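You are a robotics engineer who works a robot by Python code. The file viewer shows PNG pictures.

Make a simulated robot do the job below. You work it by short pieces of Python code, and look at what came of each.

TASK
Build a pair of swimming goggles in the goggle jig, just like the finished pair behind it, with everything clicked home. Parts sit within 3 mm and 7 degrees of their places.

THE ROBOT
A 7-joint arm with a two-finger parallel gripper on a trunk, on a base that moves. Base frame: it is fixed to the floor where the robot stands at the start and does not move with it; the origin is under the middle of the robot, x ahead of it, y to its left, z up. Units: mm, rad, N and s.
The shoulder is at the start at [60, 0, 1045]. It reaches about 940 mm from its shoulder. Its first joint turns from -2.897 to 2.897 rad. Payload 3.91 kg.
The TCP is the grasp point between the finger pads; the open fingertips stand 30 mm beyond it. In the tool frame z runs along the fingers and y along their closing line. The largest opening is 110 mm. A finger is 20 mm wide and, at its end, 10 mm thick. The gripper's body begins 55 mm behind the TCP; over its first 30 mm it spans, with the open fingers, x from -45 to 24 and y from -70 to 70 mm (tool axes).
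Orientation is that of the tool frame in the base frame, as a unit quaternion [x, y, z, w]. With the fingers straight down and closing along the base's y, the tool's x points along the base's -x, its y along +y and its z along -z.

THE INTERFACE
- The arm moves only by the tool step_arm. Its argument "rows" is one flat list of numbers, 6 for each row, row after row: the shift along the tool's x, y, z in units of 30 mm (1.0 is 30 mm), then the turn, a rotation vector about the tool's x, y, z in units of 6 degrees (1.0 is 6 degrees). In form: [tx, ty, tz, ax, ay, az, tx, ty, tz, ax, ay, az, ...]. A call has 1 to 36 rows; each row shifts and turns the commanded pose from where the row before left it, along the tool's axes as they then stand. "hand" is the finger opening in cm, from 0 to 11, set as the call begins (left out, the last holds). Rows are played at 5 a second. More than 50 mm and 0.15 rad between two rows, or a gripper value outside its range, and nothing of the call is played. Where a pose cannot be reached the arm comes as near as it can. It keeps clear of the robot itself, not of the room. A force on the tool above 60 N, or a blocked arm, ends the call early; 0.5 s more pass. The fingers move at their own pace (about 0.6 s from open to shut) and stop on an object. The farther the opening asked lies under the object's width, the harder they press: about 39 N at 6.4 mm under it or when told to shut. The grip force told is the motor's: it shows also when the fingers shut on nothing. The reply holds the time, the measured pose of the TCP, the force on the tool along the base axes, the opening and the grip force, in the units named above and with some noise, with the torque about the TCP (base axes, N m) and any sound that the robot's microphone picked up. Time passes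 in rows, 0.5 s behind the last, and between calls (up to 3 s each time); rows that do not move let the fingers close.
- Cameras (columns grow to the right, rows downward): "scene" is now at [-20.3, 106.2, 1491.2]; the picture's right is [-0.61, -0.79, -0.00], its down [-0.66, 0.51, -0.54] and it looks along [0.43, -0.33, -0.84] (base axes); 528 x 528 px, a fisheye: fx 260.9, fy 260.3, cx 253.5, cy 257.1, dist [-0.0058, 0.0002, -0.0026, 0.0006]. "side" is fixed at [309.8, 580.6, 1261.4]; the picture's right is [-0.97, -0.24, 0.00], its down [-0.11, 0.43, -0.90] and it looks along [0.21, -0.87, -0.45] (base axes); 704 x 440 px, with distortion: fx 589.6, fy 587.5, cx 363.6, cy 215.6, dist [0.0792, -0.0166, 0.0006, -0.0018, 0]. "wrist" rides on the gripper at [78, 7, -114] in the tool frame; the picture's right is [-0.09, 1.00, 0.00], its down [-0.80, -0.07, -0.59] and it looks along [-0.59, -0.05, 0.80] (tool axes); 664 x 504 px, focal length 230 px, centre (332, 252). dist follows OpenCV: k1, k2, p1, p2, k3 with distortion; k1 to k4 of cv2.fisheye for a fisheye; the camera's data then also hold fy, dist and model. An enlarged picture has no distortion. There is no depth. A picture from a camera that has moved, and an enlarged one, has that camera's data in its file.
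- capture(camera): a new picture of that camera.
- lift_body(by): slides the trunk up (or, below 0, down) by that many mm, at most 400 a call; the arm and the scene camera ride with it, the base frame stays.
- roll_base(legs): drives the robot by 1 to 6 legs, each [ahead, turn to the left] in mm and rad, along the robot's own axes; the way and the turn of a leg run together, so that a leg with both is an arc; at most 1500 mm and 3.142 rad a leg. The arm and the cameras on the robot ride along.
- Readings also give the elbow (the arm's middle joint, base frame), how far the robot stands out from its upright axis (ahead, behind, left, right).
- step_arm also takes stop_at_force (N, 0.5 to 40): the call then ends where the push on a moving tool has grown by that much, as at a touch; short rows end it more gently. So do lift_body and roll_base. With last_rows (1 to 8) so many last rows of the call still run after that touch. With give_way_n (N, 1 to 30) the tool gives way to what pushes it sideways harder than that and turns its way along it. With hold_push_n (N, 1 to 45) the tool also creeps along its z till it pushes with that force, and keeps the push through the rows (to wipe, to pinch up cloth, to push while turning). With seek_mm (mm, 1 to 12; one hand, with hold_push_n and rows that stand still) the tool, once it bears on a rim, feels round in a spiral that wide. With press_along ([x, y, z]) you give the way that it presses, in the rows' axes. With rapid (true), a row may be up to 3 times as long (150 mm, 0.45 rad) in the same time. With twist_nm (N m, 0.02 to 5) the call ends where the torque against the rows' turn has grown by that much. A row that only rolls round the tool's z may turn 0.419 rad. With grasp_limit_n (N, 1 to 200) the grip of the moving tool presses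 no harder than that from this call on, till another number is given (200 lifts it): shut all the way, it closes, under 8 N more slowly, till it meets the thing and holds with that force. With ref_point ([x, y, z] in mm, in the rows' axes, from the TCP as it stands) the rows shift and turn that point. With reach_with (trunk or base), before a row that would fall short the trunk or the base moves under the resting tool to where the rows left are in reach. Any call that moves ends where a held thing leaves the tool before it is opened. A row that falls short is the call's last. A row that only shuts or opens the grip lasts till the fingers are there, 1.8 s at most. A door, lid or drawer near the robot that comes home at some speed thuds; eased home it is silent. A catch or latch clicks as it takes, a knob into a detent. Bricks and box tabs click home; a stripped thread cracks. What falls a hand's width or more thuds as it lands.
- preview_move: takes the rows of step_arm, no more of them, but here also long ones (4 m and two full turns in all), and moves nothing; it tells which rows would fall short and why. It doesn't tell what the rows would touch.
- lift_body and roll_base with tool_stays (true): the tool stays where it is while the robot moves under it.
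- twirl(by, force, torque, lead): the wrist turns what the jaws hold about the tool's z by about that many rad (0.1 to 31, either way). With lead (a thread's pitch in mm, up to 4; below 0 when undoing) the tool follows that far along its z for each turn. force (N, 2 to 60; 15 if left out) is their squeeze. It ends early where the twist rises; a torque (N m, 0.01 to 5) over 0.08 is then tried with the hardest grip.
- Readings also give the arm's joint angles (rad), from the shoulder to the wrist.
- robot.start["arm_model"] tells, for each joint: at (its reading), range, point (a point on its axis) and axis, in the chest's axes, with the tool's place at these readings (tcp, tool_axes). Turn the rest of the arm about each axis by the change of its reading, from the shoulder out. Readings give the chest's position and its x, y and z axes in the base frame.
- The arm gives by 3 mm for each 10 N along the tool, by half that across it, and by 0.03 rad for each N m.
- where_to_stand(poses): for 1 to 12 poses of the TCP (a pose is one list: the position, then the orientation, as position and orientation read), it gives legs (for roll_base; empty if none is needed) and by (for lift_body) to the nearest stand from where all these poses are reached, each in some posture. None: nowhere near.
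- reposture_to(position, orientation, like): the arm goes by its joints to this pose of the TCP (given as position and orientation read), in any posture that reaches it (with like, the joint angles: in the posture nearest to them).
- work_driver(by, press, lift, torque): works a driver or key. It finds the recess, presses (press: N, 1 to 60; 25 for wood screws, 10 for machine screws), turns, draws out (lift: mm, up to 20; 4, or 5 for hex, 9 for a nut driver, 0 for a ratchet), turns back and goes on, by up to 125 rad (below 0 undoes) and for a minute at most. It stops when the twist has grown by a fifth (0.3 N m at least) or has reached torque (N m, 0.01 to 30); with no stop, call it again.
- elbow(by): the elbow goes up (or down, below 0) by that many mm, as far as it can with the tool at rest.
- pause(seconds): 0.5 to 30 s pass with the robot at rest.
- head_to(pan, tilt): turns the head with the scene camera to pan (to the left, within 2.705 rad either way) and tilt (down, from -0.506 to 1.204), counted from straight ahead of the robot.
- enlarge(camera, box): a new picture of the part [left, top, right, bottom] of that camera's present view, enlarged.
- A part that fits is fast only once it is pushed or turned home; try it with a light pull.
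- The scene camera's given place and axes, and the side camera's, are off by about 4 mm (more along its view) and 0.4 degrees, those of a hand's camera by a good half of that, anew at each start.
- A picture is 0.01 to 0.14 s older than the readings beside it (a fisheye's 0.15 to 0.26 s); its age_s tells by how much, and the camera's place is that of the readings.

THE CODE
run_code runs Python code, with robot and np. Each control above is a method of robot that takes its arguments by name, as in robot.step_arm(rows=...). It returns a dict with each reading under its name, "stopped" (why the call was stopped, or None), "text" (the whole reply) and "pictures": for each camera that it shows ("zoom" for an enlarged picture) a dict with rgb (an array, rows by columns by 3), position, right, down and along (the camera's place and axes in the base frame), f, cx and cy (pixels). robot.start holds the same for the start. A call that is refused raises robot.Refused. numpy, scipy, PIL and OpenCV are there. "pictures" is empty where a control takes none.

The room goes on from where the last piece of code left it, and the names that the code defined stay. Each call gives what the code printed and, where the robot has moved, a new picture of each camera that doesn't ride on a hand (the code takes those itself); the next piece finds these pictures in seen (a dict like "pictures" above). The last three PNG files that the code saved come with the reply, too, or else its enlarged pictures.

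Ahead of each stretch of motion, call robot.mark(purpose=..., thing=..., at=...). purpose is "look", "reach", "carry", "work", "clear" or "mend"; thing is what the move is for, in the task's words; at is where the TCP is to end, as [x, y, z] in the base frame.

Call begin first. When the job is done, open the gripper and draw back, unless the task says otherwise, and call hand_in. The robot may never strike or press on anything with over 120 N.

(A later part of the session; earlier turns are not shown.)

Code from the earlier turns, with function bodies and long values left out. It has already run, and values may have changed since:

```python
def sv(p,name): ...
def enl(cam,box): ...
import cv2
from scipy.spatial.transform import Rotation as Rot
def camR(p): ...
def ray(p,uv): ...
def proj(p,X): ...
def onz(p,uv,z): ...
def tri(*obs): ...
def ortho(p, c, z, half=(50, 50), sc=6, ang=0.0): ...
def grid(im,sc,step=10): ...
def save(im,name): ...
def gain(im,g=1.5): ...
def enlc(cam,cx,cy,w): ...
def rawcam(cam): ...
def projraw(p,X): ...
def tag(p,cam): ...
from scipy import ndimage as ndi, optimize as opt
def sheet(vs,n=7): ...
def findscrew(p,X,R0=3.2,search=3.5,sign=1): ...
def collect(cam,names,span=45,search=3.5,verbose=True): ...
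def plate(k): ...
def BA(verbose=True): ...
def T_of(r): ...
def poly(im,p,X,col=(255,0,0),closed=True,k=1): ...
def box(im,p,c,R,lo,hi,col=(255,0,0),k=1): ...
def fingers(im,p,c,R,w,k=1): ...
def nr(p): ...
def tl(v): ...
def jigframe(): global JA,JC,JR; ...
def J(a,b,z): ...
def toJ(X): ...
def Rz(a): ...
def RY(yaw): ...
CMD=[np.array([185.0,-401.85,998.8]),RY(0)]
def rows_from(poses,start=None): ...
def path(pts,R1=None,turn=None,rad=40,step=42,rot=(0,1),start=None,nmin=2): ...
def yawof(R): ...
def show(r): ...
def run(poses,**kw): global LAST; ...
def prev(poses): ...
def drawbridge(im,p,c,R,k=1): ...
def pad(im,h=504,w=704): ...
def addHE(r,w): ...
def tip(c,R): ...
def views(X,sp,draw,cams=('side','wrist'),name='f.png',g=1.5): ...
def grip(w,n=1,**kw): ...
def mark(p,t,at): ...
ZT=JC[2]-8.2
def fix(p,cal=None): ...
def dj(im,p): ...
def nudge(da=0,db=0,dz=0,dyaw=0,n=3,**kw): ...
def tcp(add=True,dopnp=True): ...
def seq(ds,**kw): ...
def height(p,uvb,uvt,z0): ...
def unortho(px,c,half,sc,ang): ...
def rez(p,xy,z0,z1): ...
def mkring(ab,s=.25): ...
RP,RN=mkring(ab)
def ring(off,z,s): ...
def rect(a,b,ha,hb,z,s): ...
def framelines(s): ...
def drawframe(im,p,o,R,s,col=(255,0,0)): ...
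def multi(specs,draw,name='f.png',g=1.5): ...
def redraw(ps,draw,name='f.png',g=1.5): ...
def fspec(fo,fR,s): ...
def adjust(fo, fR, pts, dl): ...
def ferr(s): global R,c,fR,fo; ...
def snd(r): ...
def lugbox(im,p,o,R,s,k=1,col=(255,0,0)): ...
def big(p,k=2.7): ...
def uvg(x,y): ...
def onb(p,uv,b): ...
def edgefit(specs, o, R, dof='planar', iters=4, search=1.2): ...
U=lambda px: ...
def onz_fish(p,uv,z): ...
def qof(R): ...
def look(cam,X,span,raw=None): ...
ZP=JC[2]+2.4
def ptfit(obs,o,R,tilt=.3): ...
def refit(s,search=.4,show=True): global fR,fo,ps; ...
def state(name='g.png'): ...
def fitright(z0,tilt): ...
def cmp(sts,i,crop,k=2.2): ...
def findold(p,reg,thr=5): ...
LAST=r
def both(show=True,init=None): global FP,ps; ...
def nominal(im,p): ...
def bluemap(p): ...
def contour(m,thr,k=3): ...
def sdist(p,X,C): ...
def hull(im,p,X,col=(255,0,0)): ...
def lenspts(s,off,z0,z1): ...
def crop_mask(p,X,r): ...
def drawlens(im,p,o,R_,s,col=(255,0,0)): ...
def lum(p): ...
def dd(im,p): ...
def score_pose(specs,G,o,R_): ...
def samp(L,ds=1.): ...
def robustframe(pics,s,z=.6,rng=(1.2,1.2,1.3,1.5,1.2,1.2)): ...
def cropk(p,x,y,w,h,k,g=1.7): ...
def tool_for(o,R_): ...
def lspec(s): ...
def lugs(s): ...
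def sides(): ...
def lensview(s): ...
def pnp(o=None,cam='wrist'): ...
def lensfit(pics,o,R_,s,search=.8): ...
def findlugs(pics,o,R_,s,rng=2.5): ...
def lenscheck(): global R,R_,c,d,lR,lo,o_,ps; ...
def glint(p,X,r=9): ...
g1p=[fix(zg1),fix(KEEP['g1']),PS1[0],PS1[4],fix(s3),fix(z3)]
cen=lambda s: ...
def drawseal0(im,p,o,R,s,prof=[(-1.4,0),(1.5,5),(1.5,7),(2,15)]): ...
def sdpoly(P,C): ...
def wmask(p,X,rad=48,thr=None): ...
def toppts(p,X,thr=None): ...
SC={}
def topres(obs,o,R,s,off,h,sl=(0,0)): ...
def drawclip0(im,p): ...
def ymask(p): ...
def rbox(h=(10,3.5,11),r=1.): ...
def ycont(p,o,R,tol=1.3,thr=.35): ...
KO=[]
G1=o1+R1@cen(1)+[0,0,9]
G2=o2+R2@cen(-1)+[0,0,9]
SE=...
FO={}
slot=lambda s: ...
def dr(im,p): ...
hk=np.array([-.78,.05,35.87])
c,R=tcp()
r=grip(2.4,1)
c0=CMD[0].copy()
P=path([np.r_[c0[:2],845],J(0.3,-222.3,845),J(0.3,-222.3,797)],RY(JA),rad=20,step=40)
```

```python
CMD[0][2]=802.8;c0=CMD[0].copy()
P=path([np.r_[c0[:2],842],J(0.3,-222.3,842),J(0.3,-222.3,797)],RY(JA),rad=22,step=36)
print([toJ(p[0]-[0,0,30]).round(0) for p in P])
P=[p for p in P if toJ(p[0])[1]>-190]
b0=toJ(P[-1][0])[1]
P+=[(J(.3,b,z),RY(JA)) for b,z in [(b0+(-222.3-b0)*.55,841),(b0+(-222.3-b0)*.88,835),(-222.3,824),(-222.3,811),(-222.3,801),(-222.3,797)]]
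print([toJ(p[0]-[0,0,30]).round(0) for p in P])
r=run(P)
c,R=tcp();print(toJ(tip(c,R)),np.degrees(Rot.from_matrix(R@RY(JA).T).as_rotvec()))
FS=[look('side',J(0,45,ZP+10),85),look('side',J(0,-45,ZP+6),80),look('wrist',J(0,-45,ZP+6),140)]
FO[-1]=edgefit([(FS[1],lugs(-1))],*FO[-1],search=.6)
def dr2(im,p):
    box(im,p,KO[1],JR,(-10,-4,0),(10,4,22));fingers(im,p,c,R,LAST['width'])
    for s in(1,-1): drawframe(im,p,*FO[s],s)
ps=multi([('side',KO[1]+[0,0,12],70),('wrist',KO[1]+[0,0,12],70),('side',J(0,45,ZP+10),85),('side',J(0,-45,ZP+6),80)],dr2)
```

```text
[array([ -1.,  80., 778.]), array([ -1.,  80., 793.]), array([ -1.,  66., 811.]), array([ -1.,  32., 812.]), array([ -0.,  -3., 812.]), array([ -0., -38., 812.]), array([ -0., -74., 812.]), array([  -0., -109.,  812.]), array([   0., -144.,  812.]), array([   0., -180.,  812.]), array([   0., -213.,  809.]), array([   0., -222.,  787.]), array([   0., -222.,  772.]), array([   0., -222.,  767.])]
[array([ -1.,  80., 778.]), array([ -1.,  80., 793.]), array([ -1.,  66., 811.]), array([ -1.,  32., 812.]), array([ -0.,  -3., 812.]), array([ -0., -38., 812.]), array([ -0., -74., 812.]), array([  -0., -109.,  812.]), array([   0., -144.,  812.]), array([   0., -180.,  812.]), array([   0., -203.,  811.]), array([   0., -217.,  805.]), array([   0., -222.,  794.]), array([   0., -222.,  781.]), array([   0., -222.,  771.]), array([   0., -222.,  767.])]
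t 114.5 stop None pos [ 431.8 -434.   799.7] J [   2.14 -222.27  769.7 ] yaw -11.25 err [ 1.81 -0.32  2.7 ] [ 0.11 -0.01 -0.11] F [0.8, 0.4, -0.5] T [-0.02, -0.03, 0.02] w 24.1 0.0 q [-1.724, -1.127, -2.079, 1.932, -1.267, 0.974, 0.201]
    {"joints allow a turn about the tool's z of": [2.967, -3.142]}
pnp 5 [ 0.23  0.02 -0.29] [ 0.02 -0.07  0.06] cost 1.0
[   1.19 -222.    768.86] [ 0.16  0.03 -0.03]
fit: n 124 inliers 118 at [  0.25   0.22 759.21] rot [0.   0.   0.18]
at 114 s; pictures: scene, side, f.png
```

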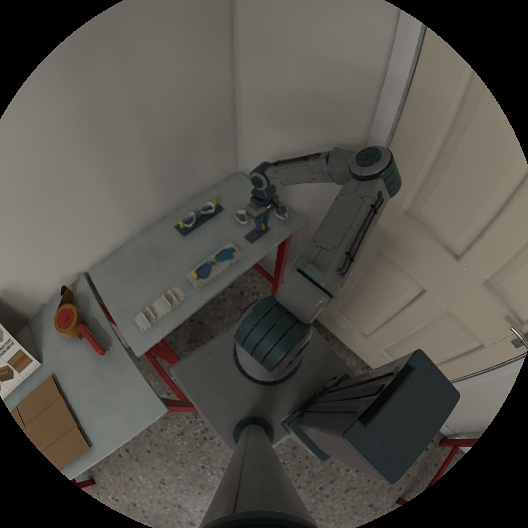

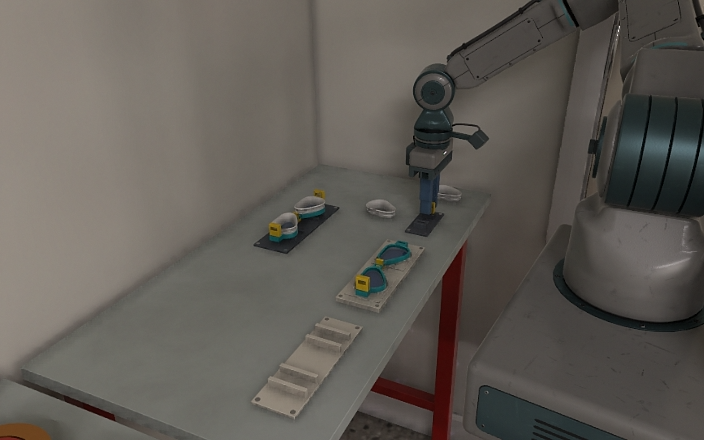

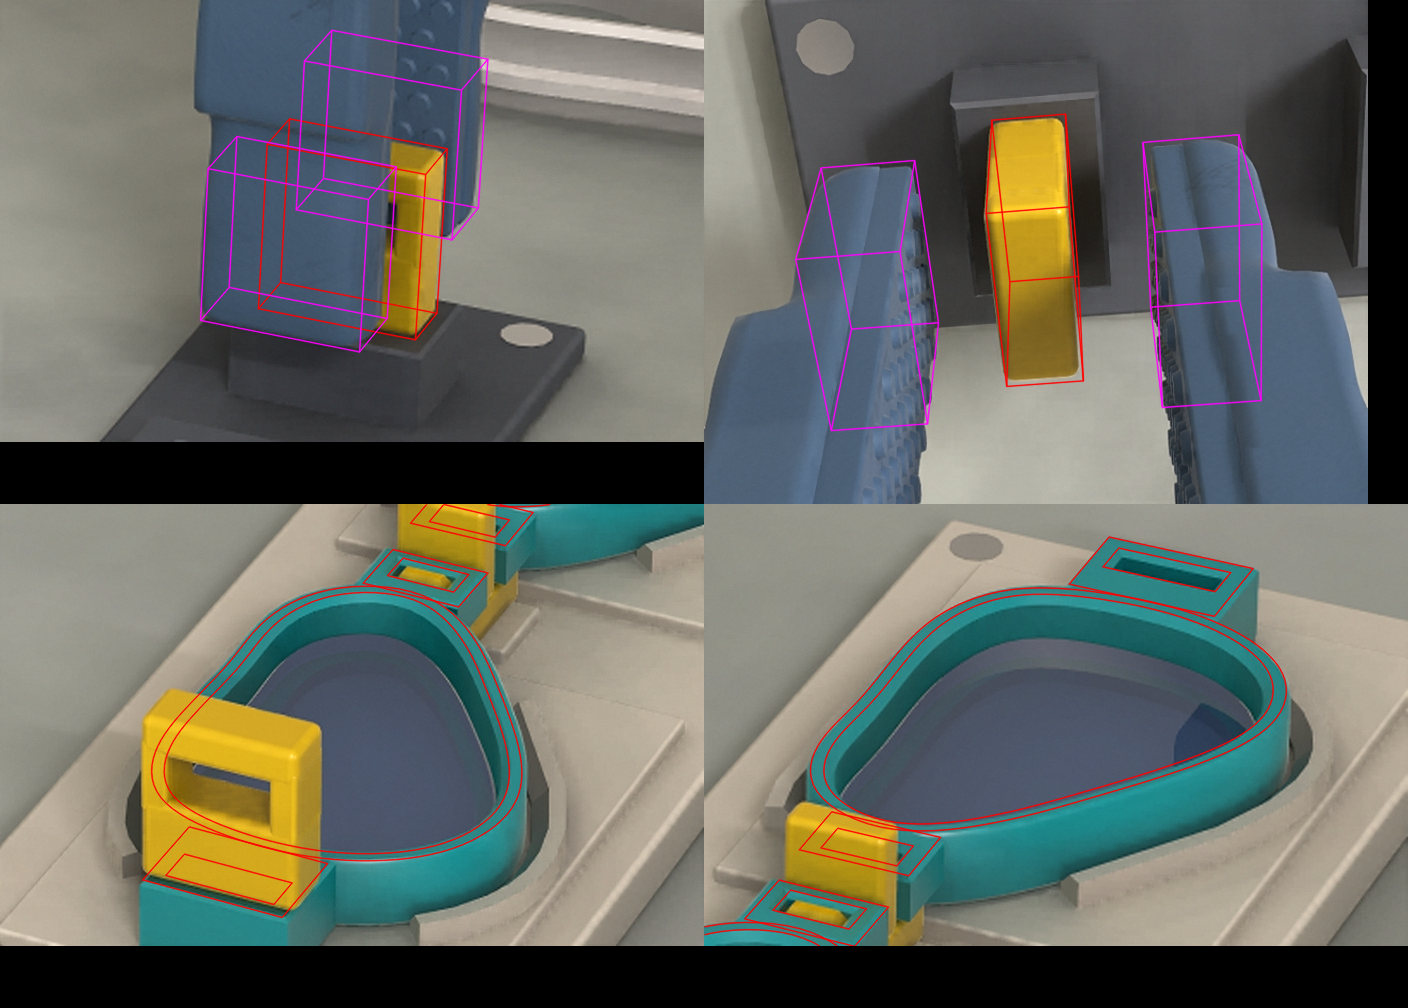

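```python
SE2=[look('wrist',G1,100),look('wrist',G2,110),look('scene',G1,100),look('side',G1,85)]
r=grip(0,1)
c,R=tcp();print(toJ(tip(c,R)))
assert 4<r['width']<9
hk=R.T@(KO[1]-c);print('clip in hand',hk);hk[1]=.05
T=slot(-1)-RY(JA)@hk;print(toJ(slot(-1)))
mark('carry','strap clip',T)
tj=toJ(T);c0=CMD[0].copy()
P=path([c0+[0,0,13]],step=7,nmin=3)[:-1]
P+=path([c0+[0,0,35],J(tj[0]+.1,tj[1]-.4,832),J(tj[0]+.1,tj[1]-.4,815)],RY(JA),rad=18,step=30,start=P[-1])
print([toJ(p[0]-[0,0,30]).round(0) for p in P])
r=run(P)
c,R=tcp();print('clip base',toJ(c+R@hk)-[0,0,ZP+9],np.degrees(Rot.from_matrix(R@RY(JA).T).as_rotvec()))
ps=multi([('side',slot(-1)+[0,0,10],60),('wrist',slot(-1)+[0,0,6],50)],dr)
```

```text
t 115.0 stop None pos [ 431.8 -434.1  799.6] J [   2.16 -222.37  769.6 ] yaw -11.25 err [ 1.81 -0.42  2.6 ] [ 0.11 -0.01 -0.11] F [-0.3, -0.7, 0.1] T [0.0, 0.0, 0.02] w 6.8 38.5 q [-1.724, -1.127, -2.079, 1.932, -1.267, 0.974, 0.201]
    {'mean force': [0.13, 0.12, -0.21], "joints allow a turn about the tool's z of": [2.967, -3.142]}
pnp 5 [ 0.24  0.07 -0.05] [ 0.03 -0.04  0.07] cost 0.9
[   1.43 -222.19  768.65]
clip in hand [ 1.44  0.29 35.88]
[  0.1  -79.22 768.21]
[array([   0., -222.,  771.]), array([   0., -222.,  776.]), array([   0., -222.,  784.]), array([   0., -213.,  801.]), array([   1., -184.,  802.]), array([   1., -155.,  802.]), array([   1., -125.,  802.]), array([  1., -96., 802.]), array([  2., -80., 792.]), array([  2., -80., 785.])]
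t 117.4 stop None pos [ 460.  -293.8  817.2] J [  2.71 -79.26 787.2 ] yaw -11.25 err [1.13 0.2  2.2 ] [ 0.11 -0.01 -0.11] F [0.8, 0.1, -0.1] T [0.01, 0.0, -0.03] w 6.7 39.2 q [-1.881, -1.011, -2.037, 2.215, -1.314, 0.897, 0.623]
    {"joints allow a turn about the tool's z of": [2.618, -3.665]}
pnp 8 [-1.26 -0.23  1.44] [ 0.   -0.   -0.01] cost 4.5
clip base [  1.38 -80.47  12.92] [ 0.05  0.   -0.08]
at 117 s; pictures: scene, side, f.png
```

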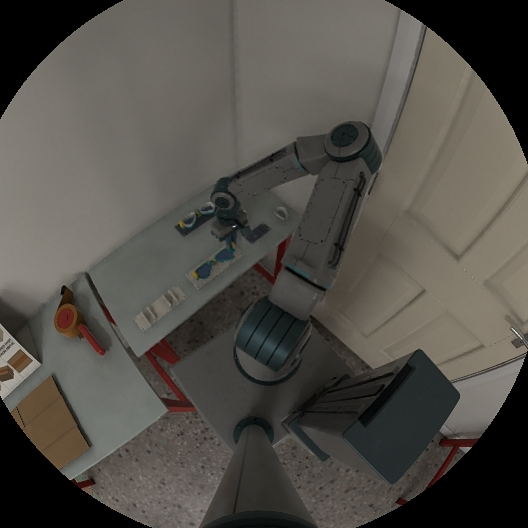

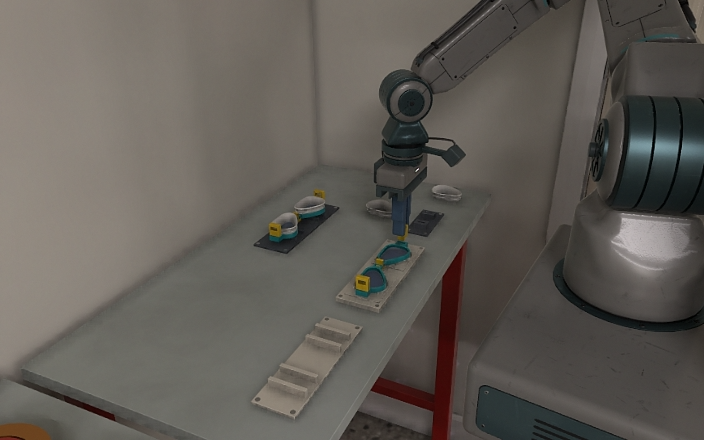

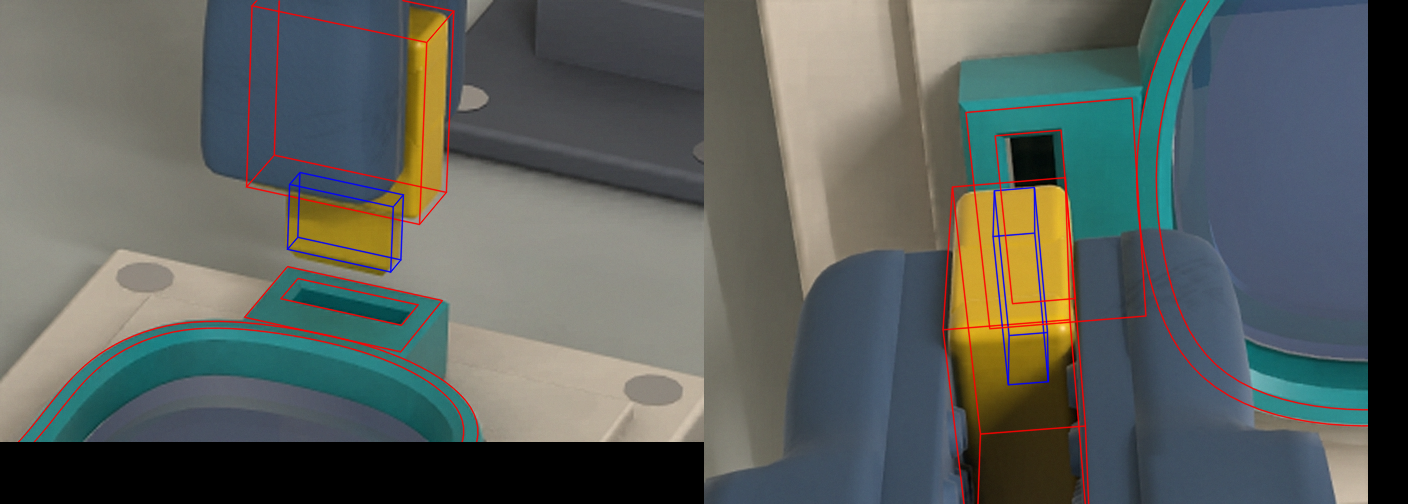

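```python
r=seq([(-1.3,1.2,-1.2),(0,0,-1.8),(0,0,-4),(0,0,-4),(0,0,-3),(0,0,-2.5)],stop_at_force=10)
c,R=tcp();print('clip base',toJ(c+R@hk)-[0,0,ZP+9],snd(r))
ps=multi([('side',slot(-1)+[0,0,6],60),('wrist',slot(-1)+[0,0,3],50)],dr)
```

```text
t 119.3 stop stopped in row 6: the force on the tool changed by as much as was asked; the commanded pose now lies on the row's line, as far along as the tool got pos [ 459. -294.  806.] J [  1.77 -79.65 776.  ] yaw -11.14 err [ 1.17 -1.43  7.5 ] [0.   0.   0.01] F [-0.6, -0.1, 1.0] T [-0.04, -0.02, -0.02] w 6.7 38.7 q [-1.895, -1.028, -2.066, 2.217, -1.353, 0.881, 0.649]
    {"joints allow a turn about the tool's z of": [2.618, -3.665], 'heard': 'snap', 'stopped in row 6': "the force on the tool changed by as much as was asked; the commanded pose now lies on the row's line, as far along as the tool got"}
pnp 7 [ 0.96 -1.38  1.03] [-0.02  0.01 -0.02] cost 4.7
clip base [ -0.07 -79.08   0.05] ['heard: snap', "stopped in row 6: the force on the tool changed by as much as was asked; the commanded pose now lies on the row's line, as far along as the tool got"]
at 119 s; pictures: scene, side, f.png
```

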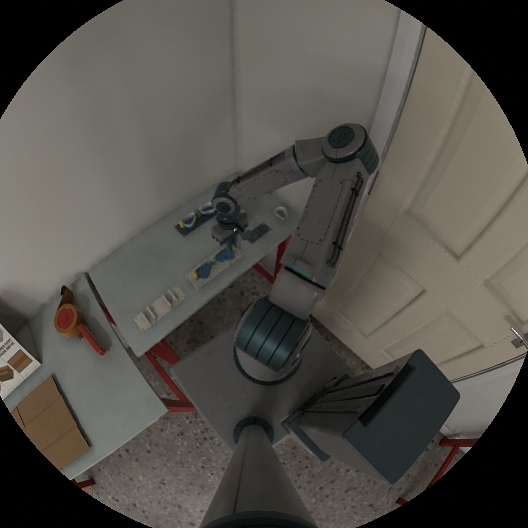

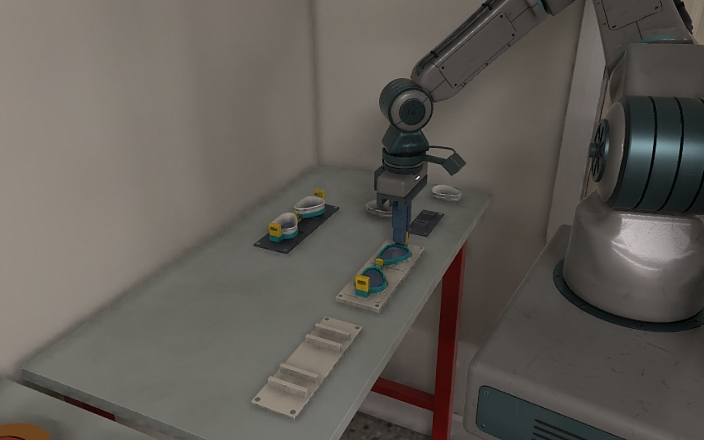

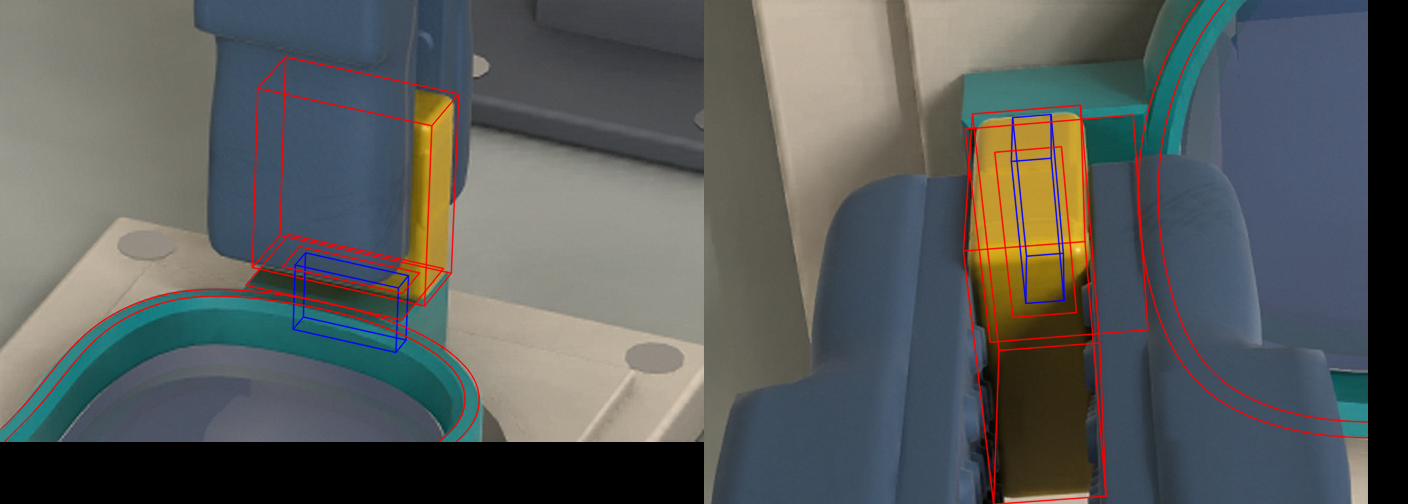

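```python
CMD[0][2]=803.
mark('work','strap clip',CMD[0]+[0,0,3])
r=seq([(0,0,1.5),(0,0,1.3)],stop_at_force=4)
c,R=tcp();print('clip base',toJ(c+R@hk)-[0,0,ZP+9],snd(r))
ps=multi([('side',slot(-1)+[0,0,6],60),('side',J(0,45,ZP+10),85)],dr)
```

```text
t 120.0 stop None pos [ 459.4 -293.7  807.3] J [  2.1  -79.28 777.3 ] yaw -11.25 err [ 1.57 -1.13  1.5 ] [ 0.    0.   -0.11] F [-0.3, -0.2, -1.2] T [-0.07, 0.02, -0.03] w 6.7 38.6 q [-1.894, -1.025, -2.061, 2.218, -1.347, 0.883, 0.646]
    {"joints allow a turn about the tool's z of": [2.618, -3.665]}
pnp 7 [ 0.73 -0.89  0.28] [-0.02 -0.02  0.04] cost 3.0
clip base [ -0.07 -79.1    1.46] []
at 120 s; pictures: scene, side, f.png
```

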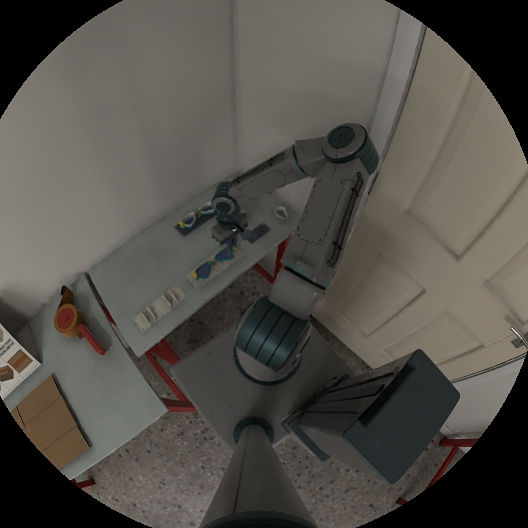

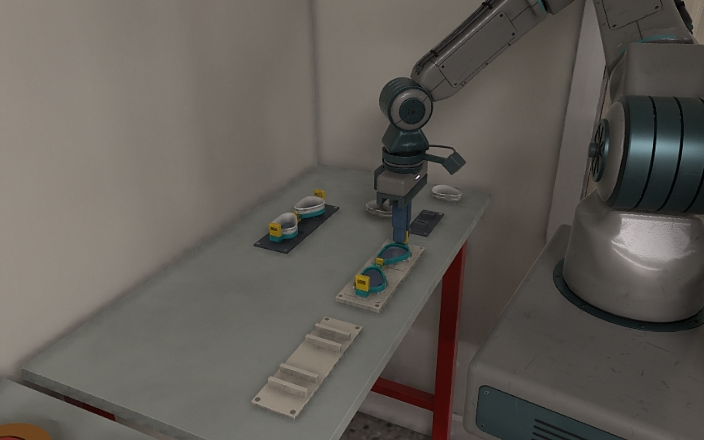

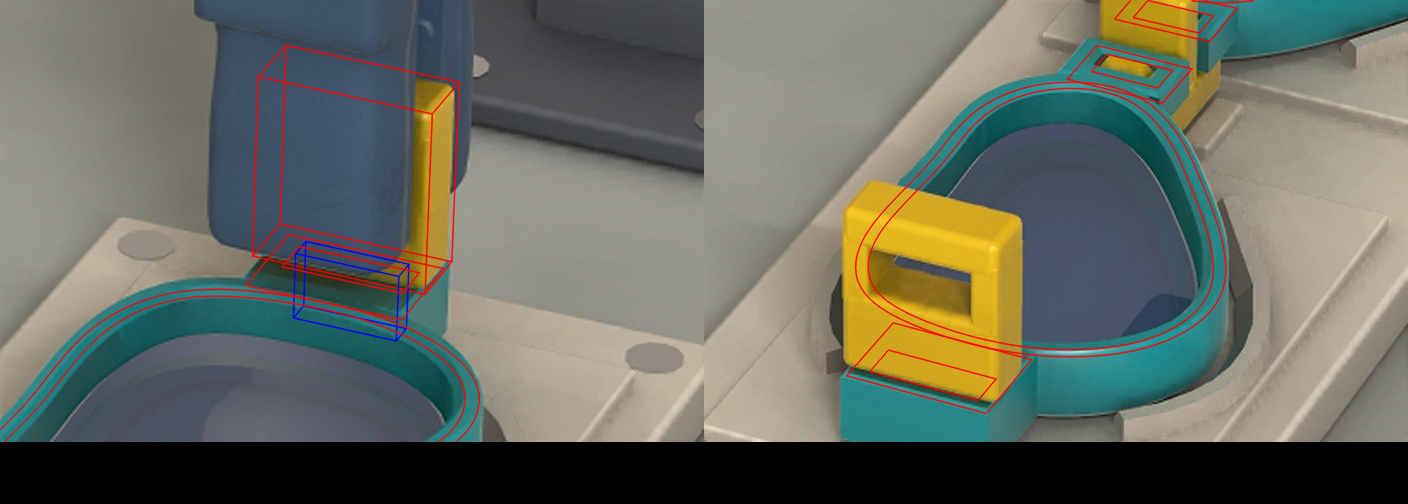

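```python
r=seq([(0,0,-1.7),(0,0,-1.5)])
c,R=tcp();print('clip base',toJ(c+R@hk)-[0,0,ZP+9],snd(r))
assert (c+R@hk)[2]<ZP+9.7
mark('clear','strap clip',CMD[0]+[0,0,35])
r=grip(2.4,1)
ims=[]
for nm,p,X in [('g',SE[0],G1),('h',SE[2],G1),('i',SE2[0],G1),('j',SE[1],G2),('k',SE[3],G2),('l',SE2[1],G2)]:
    C=toppts(p,X);SC[nm]=(p,C);im=gain(p['rgb'],1.5).copy()
    for u in C: cv2.circle(im,(int(round(u[0])),int(round(u[1]))),1,(255,0,0),-1)
    ims.append(pad(im))
save(sheet(ims,2),'f.png')
```

```text
t 120.6 stop None pos [ 458.6 -293.6  805.7] J [  1.3  -79.33 775.7 ] yaw -11.14 err [ 0.77 -1.03  3.1 ] [ 0.11 -0.01  0.01] F [0.2, -0.7, 0.3] T [0.02, 0.03, 0.02] w 6.7 39.1 q [-1.895, -1.028, -2.066, 2.217, -1.353, 0.881, 0.648]
    {"joints allow a turn about the tool's z of": [2.618, -3.665]}
pnp 7 [1.26 0.04 0.13] [ 0.07  0.01 -0.02] cost 2.7
clip base [ -0.13 -79.2    0.46] []
t 121.2 stop None pos [ 458.8 -293.2  803.7] J [  1.42 -78.9  773.7 ] yaw -11.14 err [ 0.97 -0.63  1.1 ] [ 0.11 -0.01  0.01] F [-0.5, 0.2, 0.1] T [0.01, 0.0, 0.03] w 23.5 0.0 q [-1.897, -1.031, -2.068, 2.217, -1.354, 0.88, 0.649]
    {'mean force': [0.29, 0.08, 0.31], "joints allow a turn about the tool's z of": [2.618, -3.665]}
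at 121 s; pictures: scene, side, f.png
```

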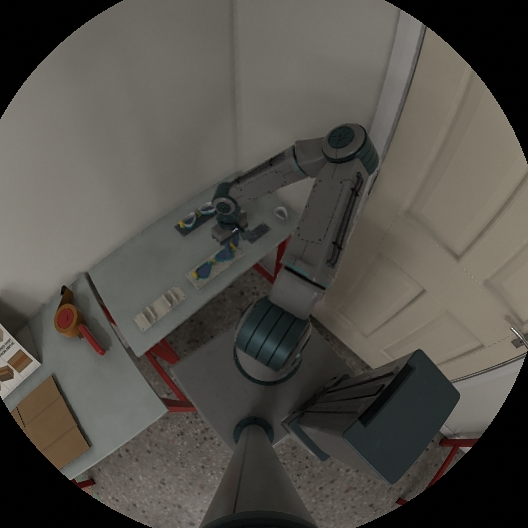

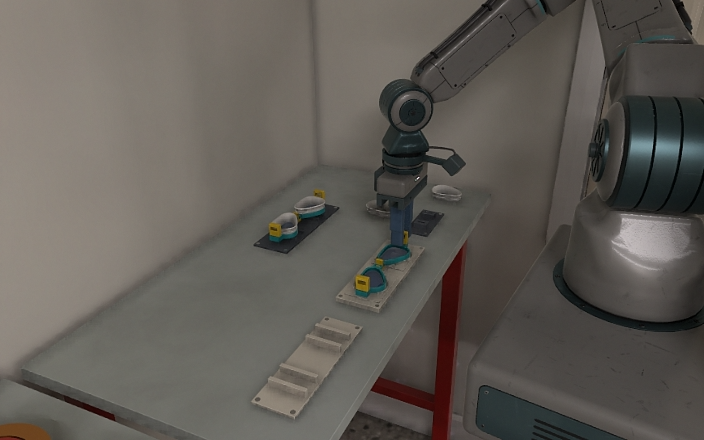

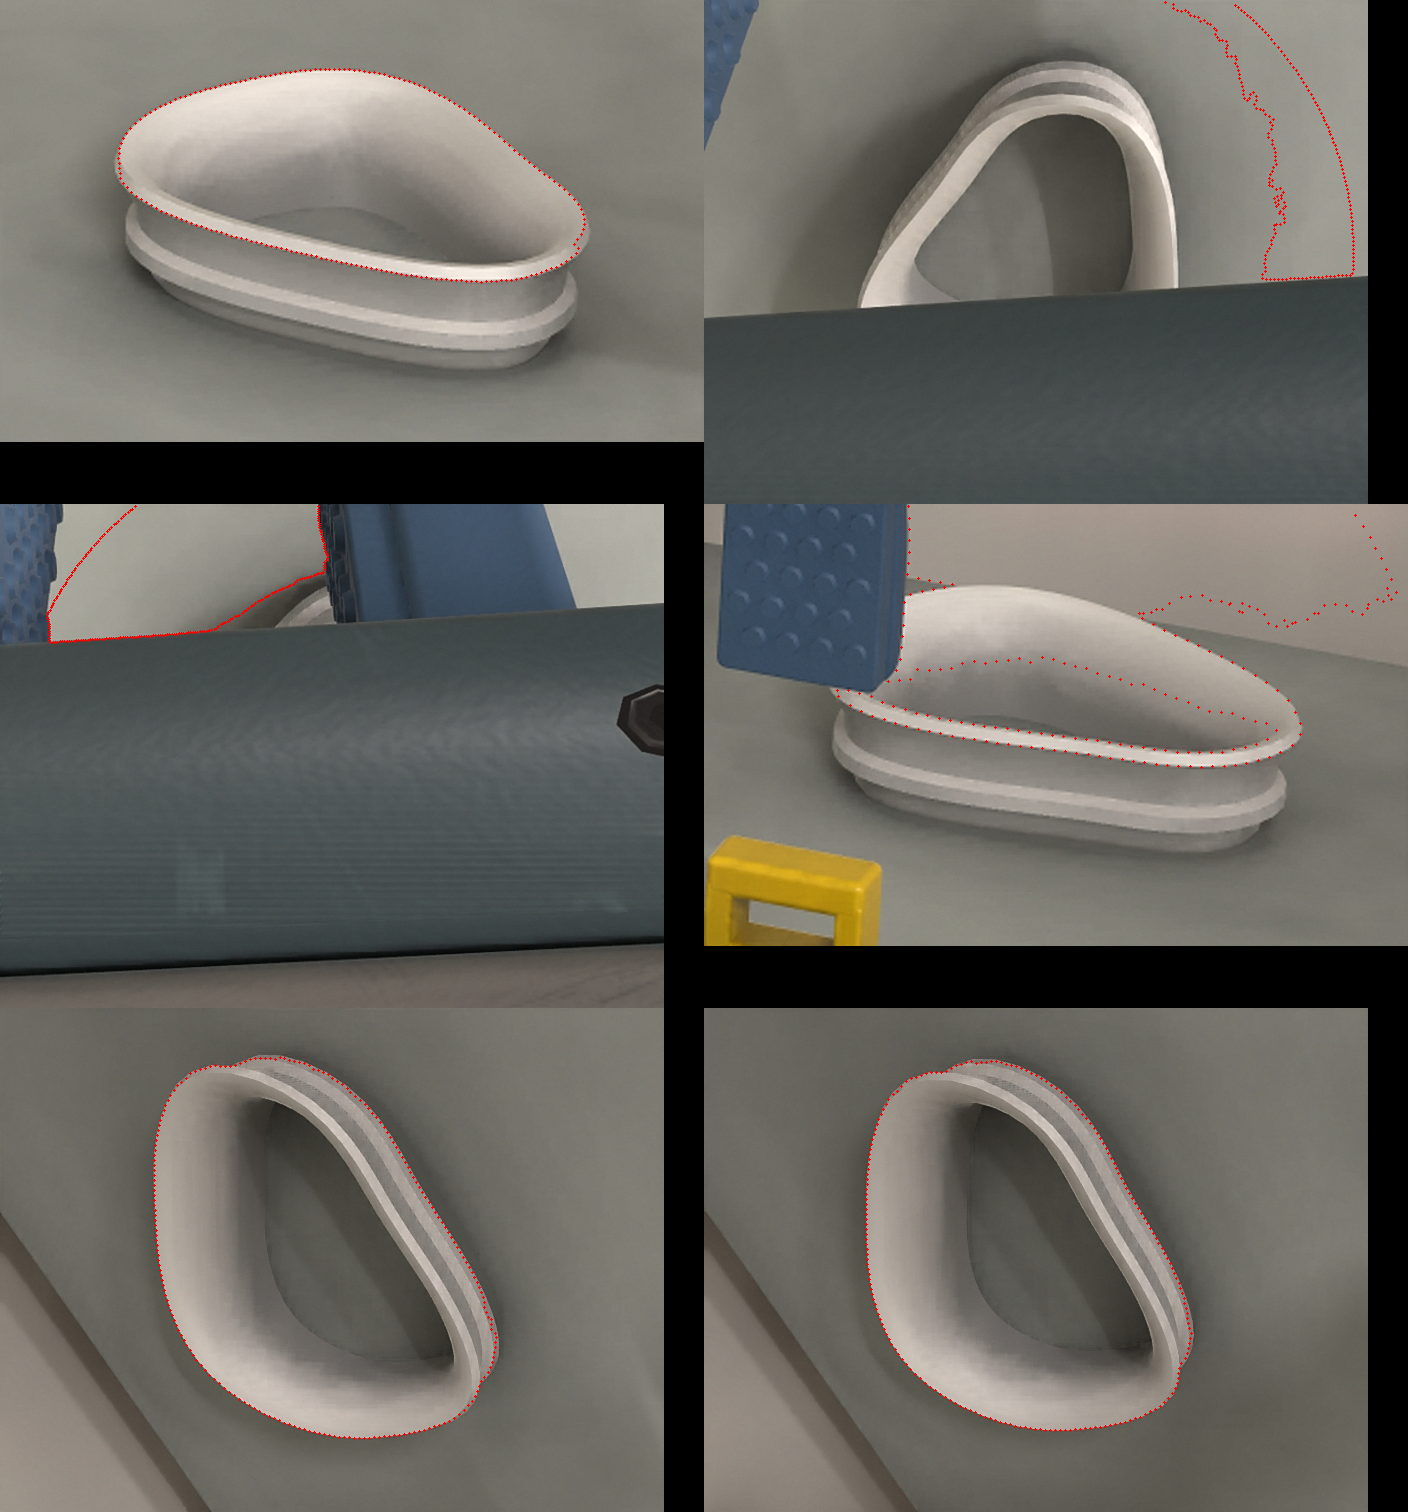

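```python
RC=np.array([-1.8,44.]);RR=(RP-RC)/np.linalg.norm(RP-RC,axis=1)[:,None]
def sring(off,z,s,m=0,sl=(0,0)):
    P=RP+off*((1-m)*RN+m*RR);return np.c_[P[:,0],s*P[:,1],z+sl[0]*P[:,0]+sl[1]*(P[:,1]-44)]
Ce=SC['e'][1];Ce=Ce[(Ce[:,0]>110)&(Ce[:,0]<595)&(Ce[:,1]>50+Ce[:,0]*(172-50)/704+8)]
OB={1:[(SC[k][0],SC[k][1][::2],0) for k in 'abg'],-1:[(SC['e'][0],Ce[::2],0)]+[(SC[k][0],SC[k][1][::2],1) for k in 'kl']}
def sres(obs,o,R,s,g):
    r=[]
    for p,C,fl in obs:
        k=p['f']/((o+R@cen(s)-p['position'])@p['along'])
        L=[sring(g[0],g[1],s,g[6],g[7:9]),sring(g[2],g[3],s,g[6],g[7:9])]+([sring(g[4],g[5],s,g[6])] if fl else [])
        r.append(np.min([sdpoly(proj(p,X@R.T+o),C) for X in L],0)/k)
    return r
g0=np.array([2.4,16.2,3,15,2,7,0,0,0])
def f(x,full=False):
    r=[]
    for s,y in((1,x[:3]),(-1,x[3:6])):
        R=Rz(y[2]/30);r+=sres(OB[s],np.r_[y[:2],ZT]-R@cen(s),R,s,x[6:])
    if full: return r
    return np.r_[np.concatenate(r),(x[6:]-g0)*[.5,.2,.5,.2,.5,1,.1,1,1]]
q=opt.least_squares(f,np.r_[524.5,-436.5,-73.6,409.5,-540.5,44.2,g0],loss='soft_l1',f_scale=.15,x_scale='jac')
print(q.x,np.degrees(q.x[[2,5]]/30),q.x[-2:]*100,[np.sqrt(np.mean(r**2)).round(2) for r in f(q.x,True)])
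R1=Rz(q.x[2]/30);o1=np.r_[q.x[:2],ZT]-R1@cen(1);R2=Rz(q.x[5]/30);o2=np.r_[q.x[3:5],ZT]-R2@cen(-1);SG=q.x[6:]
def drawseal(im,p,o,R,s,low=True):
    g=SG
    for X,col in [(sring(g[0],g[1],s,g[6],g[7:9]),(255,0,0)),(sring(g[4],5.3,s,g[6]),(0,160,0))]+([(ring(-2,0,s),(0,0,255))] if low else []): poly(im,p,X@R.T+o,col)
ims=[]
for p in [SC['g'][0],SC['b'][0],SC['h'][0],g1p[3],SC['e'][0],SC['k'][0]]:
    im=gain(p['rgb'],1.5).copy();drawseal(im,p,o1,R1,1);drawseal(im,p,o2,R2,-1);ims.append(pad(im))
save(sheet(ims,2),'f.png')
Pq=ring(3,0,1)[:,:2]
for th in range(-40,50,5):
    u=np.array([np.cos(np.radians(th)),np.sin(np.radians(th))]);v=np.array([-u[1],u[0]]);d=Pq@u;t=Pq@v
    hi=t[d>d.max()-.4];lo=t[d<d.min()+.4]
    print(th,'width %.1f mid %.1f'%(np.ptp(d),(d.max()+d.min())/2),'contact +: %.0f..%.0f  -: %.0f..%.0f'%(hi.min(),hi.max(),lo.min(),lo.max()),'com %.0f'%(RC@v))
```

```text
[ 524.23 -436.6   -73.63  409.28 -541.36   44.36    2.8    16.05    2.39   14.2     1.43    4.86    0.37    0.01   -0.  ] [-140.62   84.71] [ 0.51 -0.26] [np.float64(0.14), np.float64(0.29), np.float64(0.15), np.float64(0.13), np.float64(0.27), np.float64(0.25)]
-40 width 61.9 mid -27.0 contact +: 21..26  -: 32..38 com 33
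-35 width 60.7 mid -24.3 contact +: 22..27  -: 36..42 com 35
-30 width 59.2 mid -21.5 contact +: 21..28  -: 39..45 com 37
-25 width 57.6 mid -18.5 contact +: 22..29  -: 41..48 com 39
-20 width 55.8 mid -15.3 contact +: 23..29  -: 44..50 com 41
-15 width 53.9 mid -12.1 contact +: 23..29  -: 46..52 com 42
-10 width 51.9 mid -8.8 contact +: 23..31  -: 47..54 com 43
-5 width 49.8 mid -5.4 contact +: 23..32  -: 49..55 com 44
0 width 47.7 mid -1.9 contact +: 25..55  -: 50..56 com 44
5 width 47.4 mid 2.6 contact +: 47..55  -: 50..56 com 44
10 width 47.4 mid 7.2 contact +: 47..56  -: 49..56 com 44
15 width 47.4 mid 11.7 contact +: 47..55  -: 49..56 com 43
20 width 47.3 mid 16.2 contact +: 47..54  -: 46..54 com 42
25 width 47.4 mid 20.5 contact +: 45..52  -: 43..53 com 41
30 width 47.5 mid 24.6 contact +: 44..50  -: 36..50 com 39
35 width 47.9 mid 28.3 contact +: 41..46  -: 22..44 com 37
40 width 49.3 mid 31.3 contact +: 38..42  -: 15..29 com 35
45 width 51.1 mid 33.7 contact +: 34..39  -: 11..21 com 32
at 121 s; pictures: f.png
```

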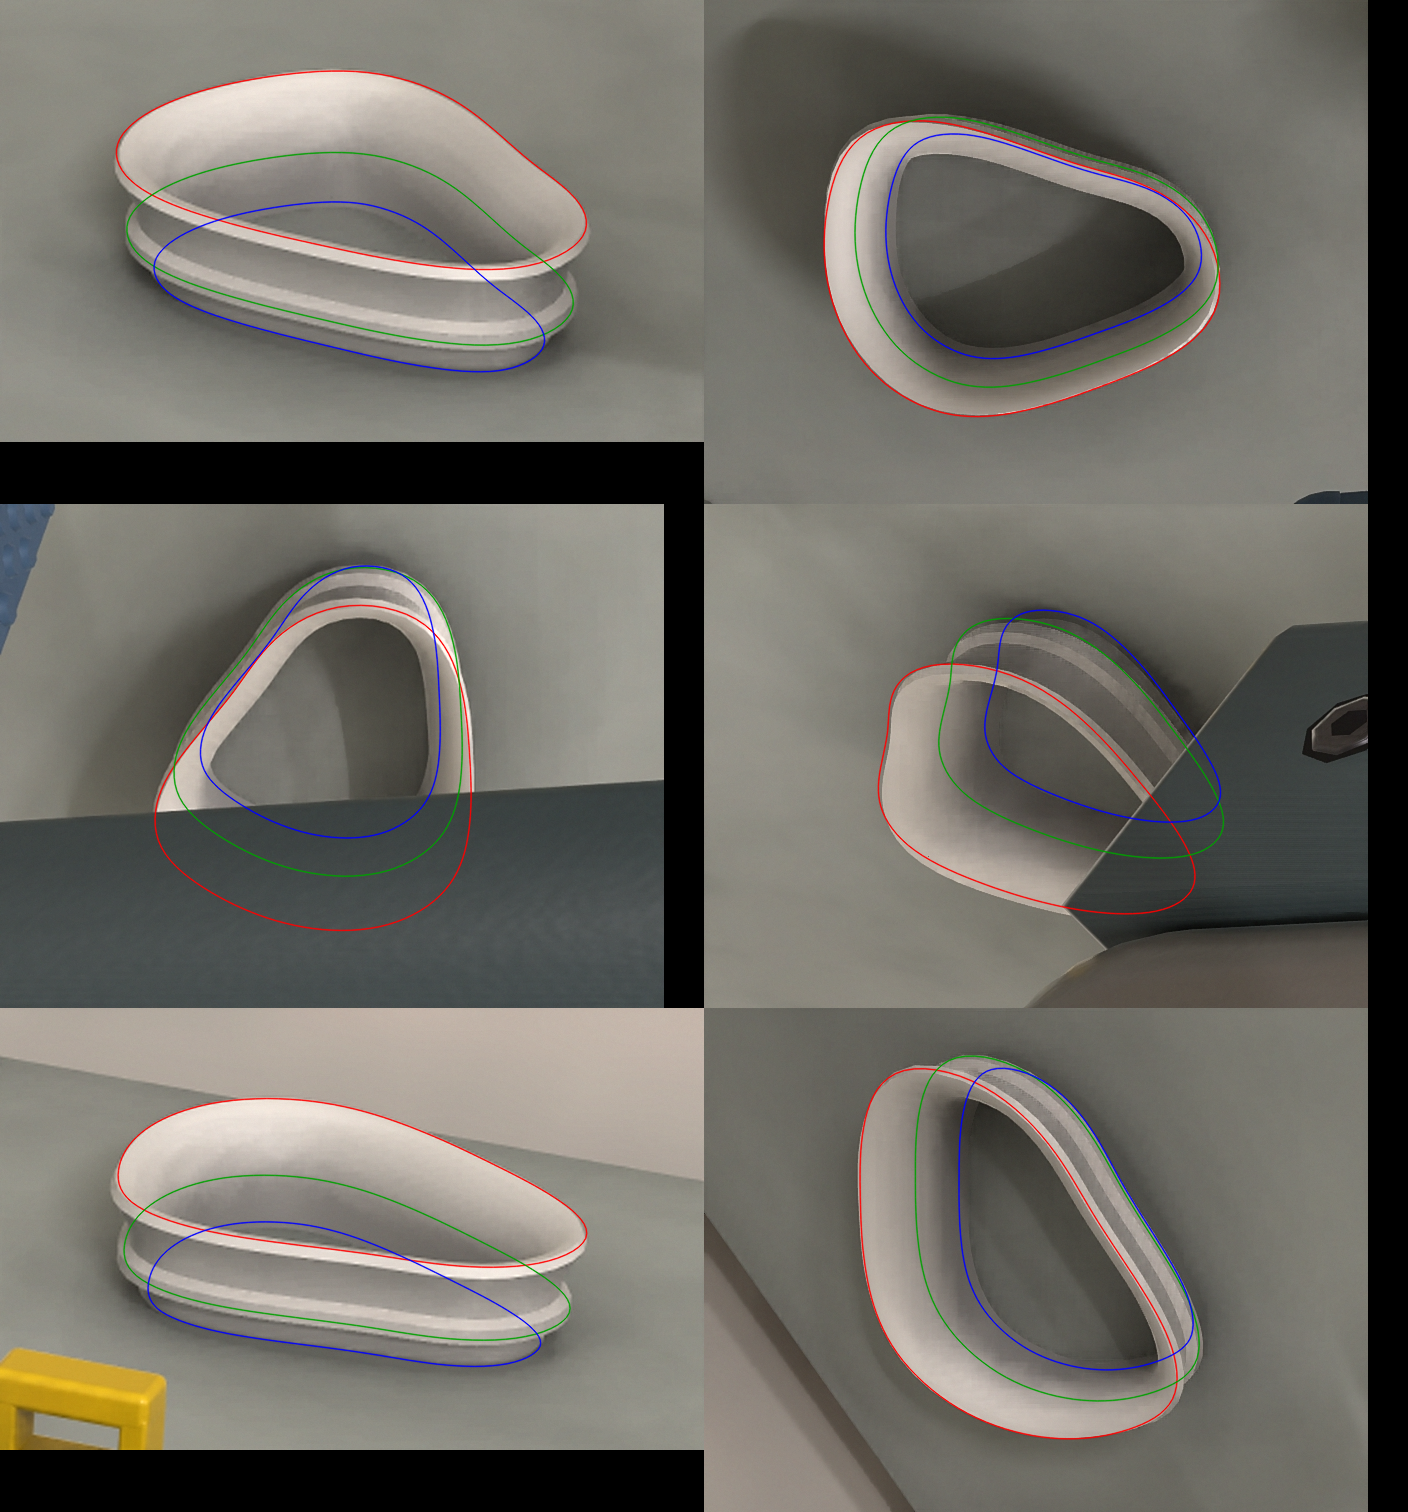

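```python
GL=lambda s:np.array([-.7,s*50.4,37.5])
T1=o1+R1@GL(1);y1=np.arctan2(R1[1,0],R1[0,0])+np.radians(120)
print(toJ(T1),np.degrees(y1))
mark('reach','left seal',T1)
c0=CMD[0].copy();Tc=T1-[.3,.2,2.0]
P=path([np.r_[c0[:2],840],np.r_[Tc[:2],835],Tc],RY(y1),rad=20,step=28,rot=(.22,.75))
print([(toJ(p[0]-[0,0,30]).round(0),round(np.degrees(yawof(p[1])))) for p in P])
r=run(P,hand=6.4)
c,R=tcp();print(c-T1,np.degrees(Rot.from_matrix(R@RY(y1).T).as_rotvec()))
def dr3(im,p):
    drawseal(im,p,o1,R1,1);fingers(im,p,c,R,LAST['width'])
    for s in(1,-1): drawframe(im,p,*FO[s],s)
ps=multi([('side',G1,100),('wrist',G1,100),('side',J(0,45,ZP+10),85),('side',J(0,-45,ZP+6),80)],dr3)
```

```text
[  99.69 -210.24  786.11] -20.622822759244333
[(array([  0., -78., 777.]), -11), (array([  0., -78., 790.]), -11), (array([  6., -87., 808.]), -11), (array([  22., -108.,  809.]), -13), (array([  38., -129.,  808.]), -14), (array([  54., -150.,  807.]), -16), (array([  70., -171.,  806.]), -18), (array([  86., -192.,  806.]), -20), (array([  99., -209.,  794.]), -21), (array([  99., -210.,  772.]), -21), (array([  99., -210.,  759.]), -21), (array([  99., -210.,  754.]), -21)]
t 124.0 stop None pos [ 529.6 -440.9  786.4] J [  99.43 -210.14  756.4 ] yaw -20.51 err [0.06 0.35 2.29] [-0.04 -0.23  0.12] F [0.1, 0.1, -1.0] T [-0.01, 0.0, 0.0] w 63.5 0.0 q [-1.974, -1.215, -2.114, 1.663, -1.21, 1.028, 0.356]
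    {"joints allow a turn about the tool's z of": [2.793, -3.316]}
pnp 3 [0.85 0.07 1.05] [ 0.01 -0.05  0.06] cost 3.2
pnp 3 [0.83 0.06 1.05] [ 0.01 -0.04  0.06] cost 3.0
[ 1.01 -0.54 -0.62] [-0.03 -0.09  0.03]
at 124 s; pictures: scene, side, f.png
```

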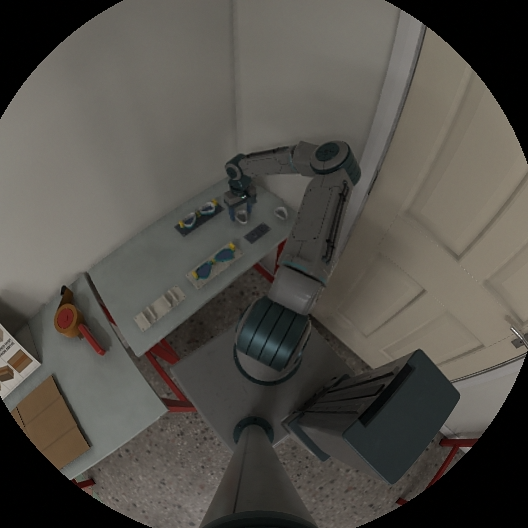

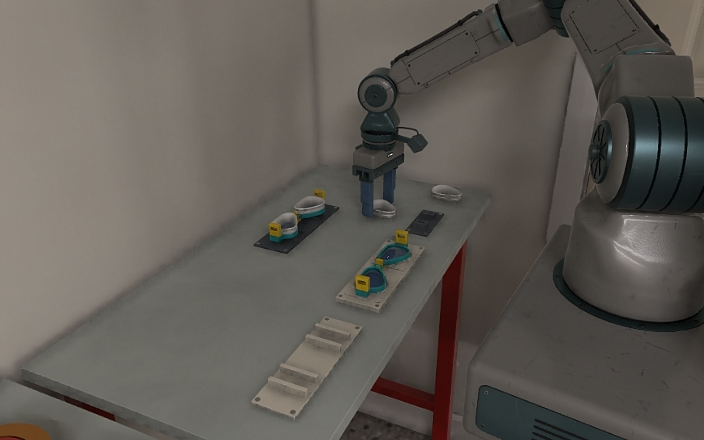

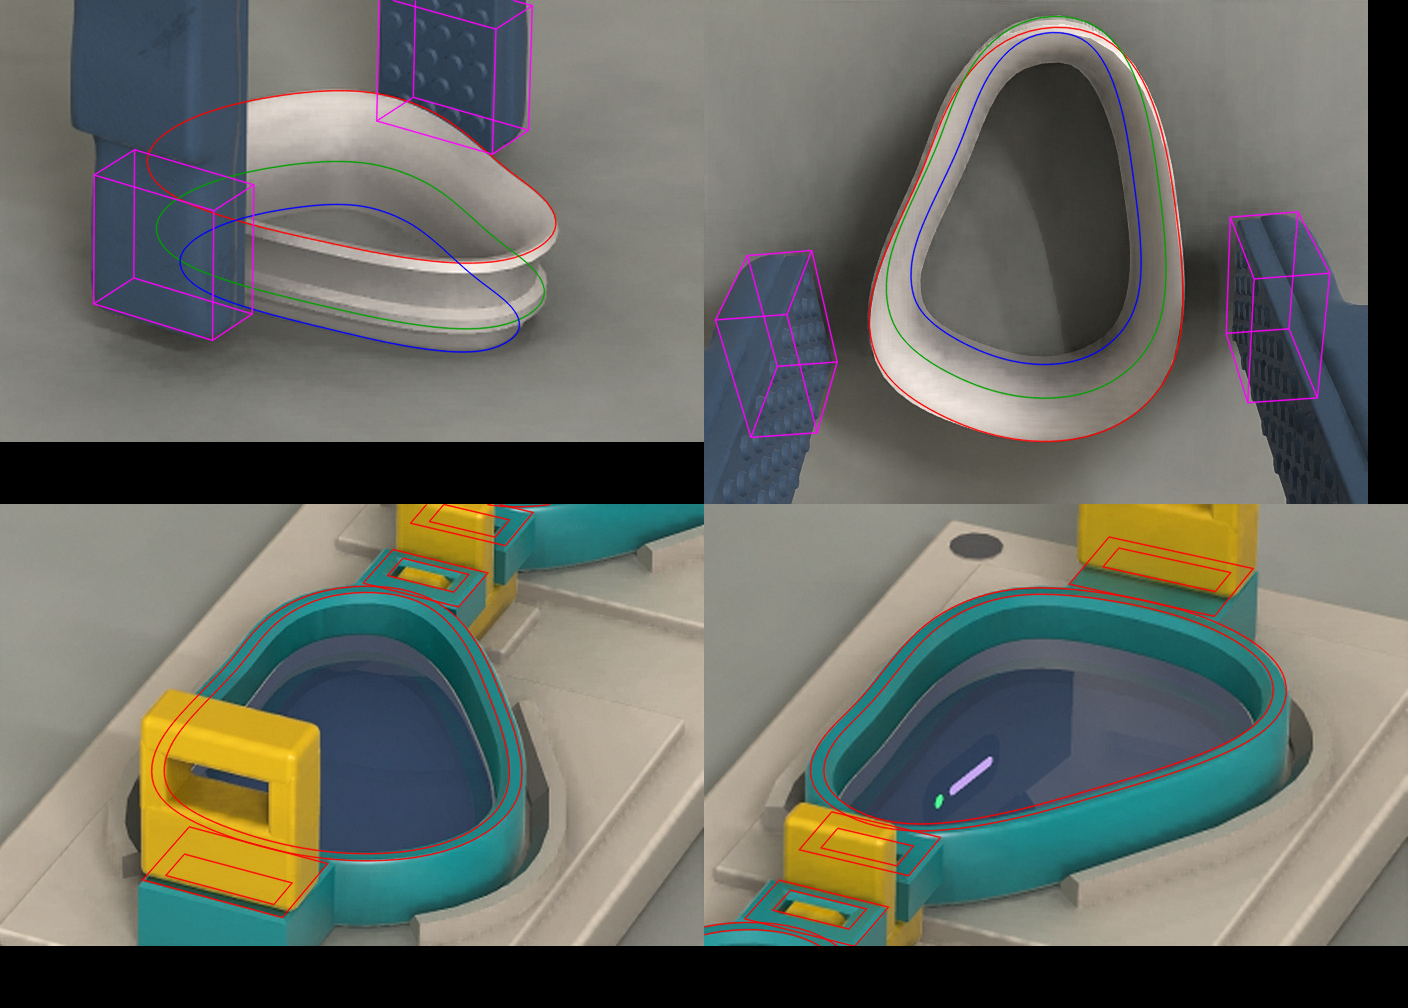

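```python
W0=ps[1];FS=ps[2:]
r=grip(4.0,2,grasp_limit_n=25)
c,R=tcp();print(c-T1,np.degrees(Rot.from_matrix(R@RY(y1).T).as_rotvec()))
ps=multi([('side',G1,100),('wrist',G1,105)],dr3)
```

```text
t 125.4 stop None pos [ 531.7 -441.   784.9] J [ 101.51 -209.83  754.9 ] yaw -20.51 err [2.16 0.25 0.79] [-0.04 -0.23  0.12] F [0.1, -1.0, 0.0] T [-0.02, 0.0, 0.03] w 44.9 22.6 q [-1.976, -1.215, -2.114, 1.662, -1.21, 1.028, 0.356]
    {'mean force': [0.04, -0.19, 0.05], "joints allow a turn about the tool's z of": [2.793, -3.316]}
pnp 3 [ 0.4  -0.19  0.06] [-0.04  0.06 -0.03] cost 1.2
pnp 3 [ 0.42 -0.2   0.1 ] [-0.04  0.06 -0.02] cost 1.1
[ 1.42 -0.42 -0.75] [-0.01 -0.08  0.02]
at 125 s; pictures: scene, side, f.png
```

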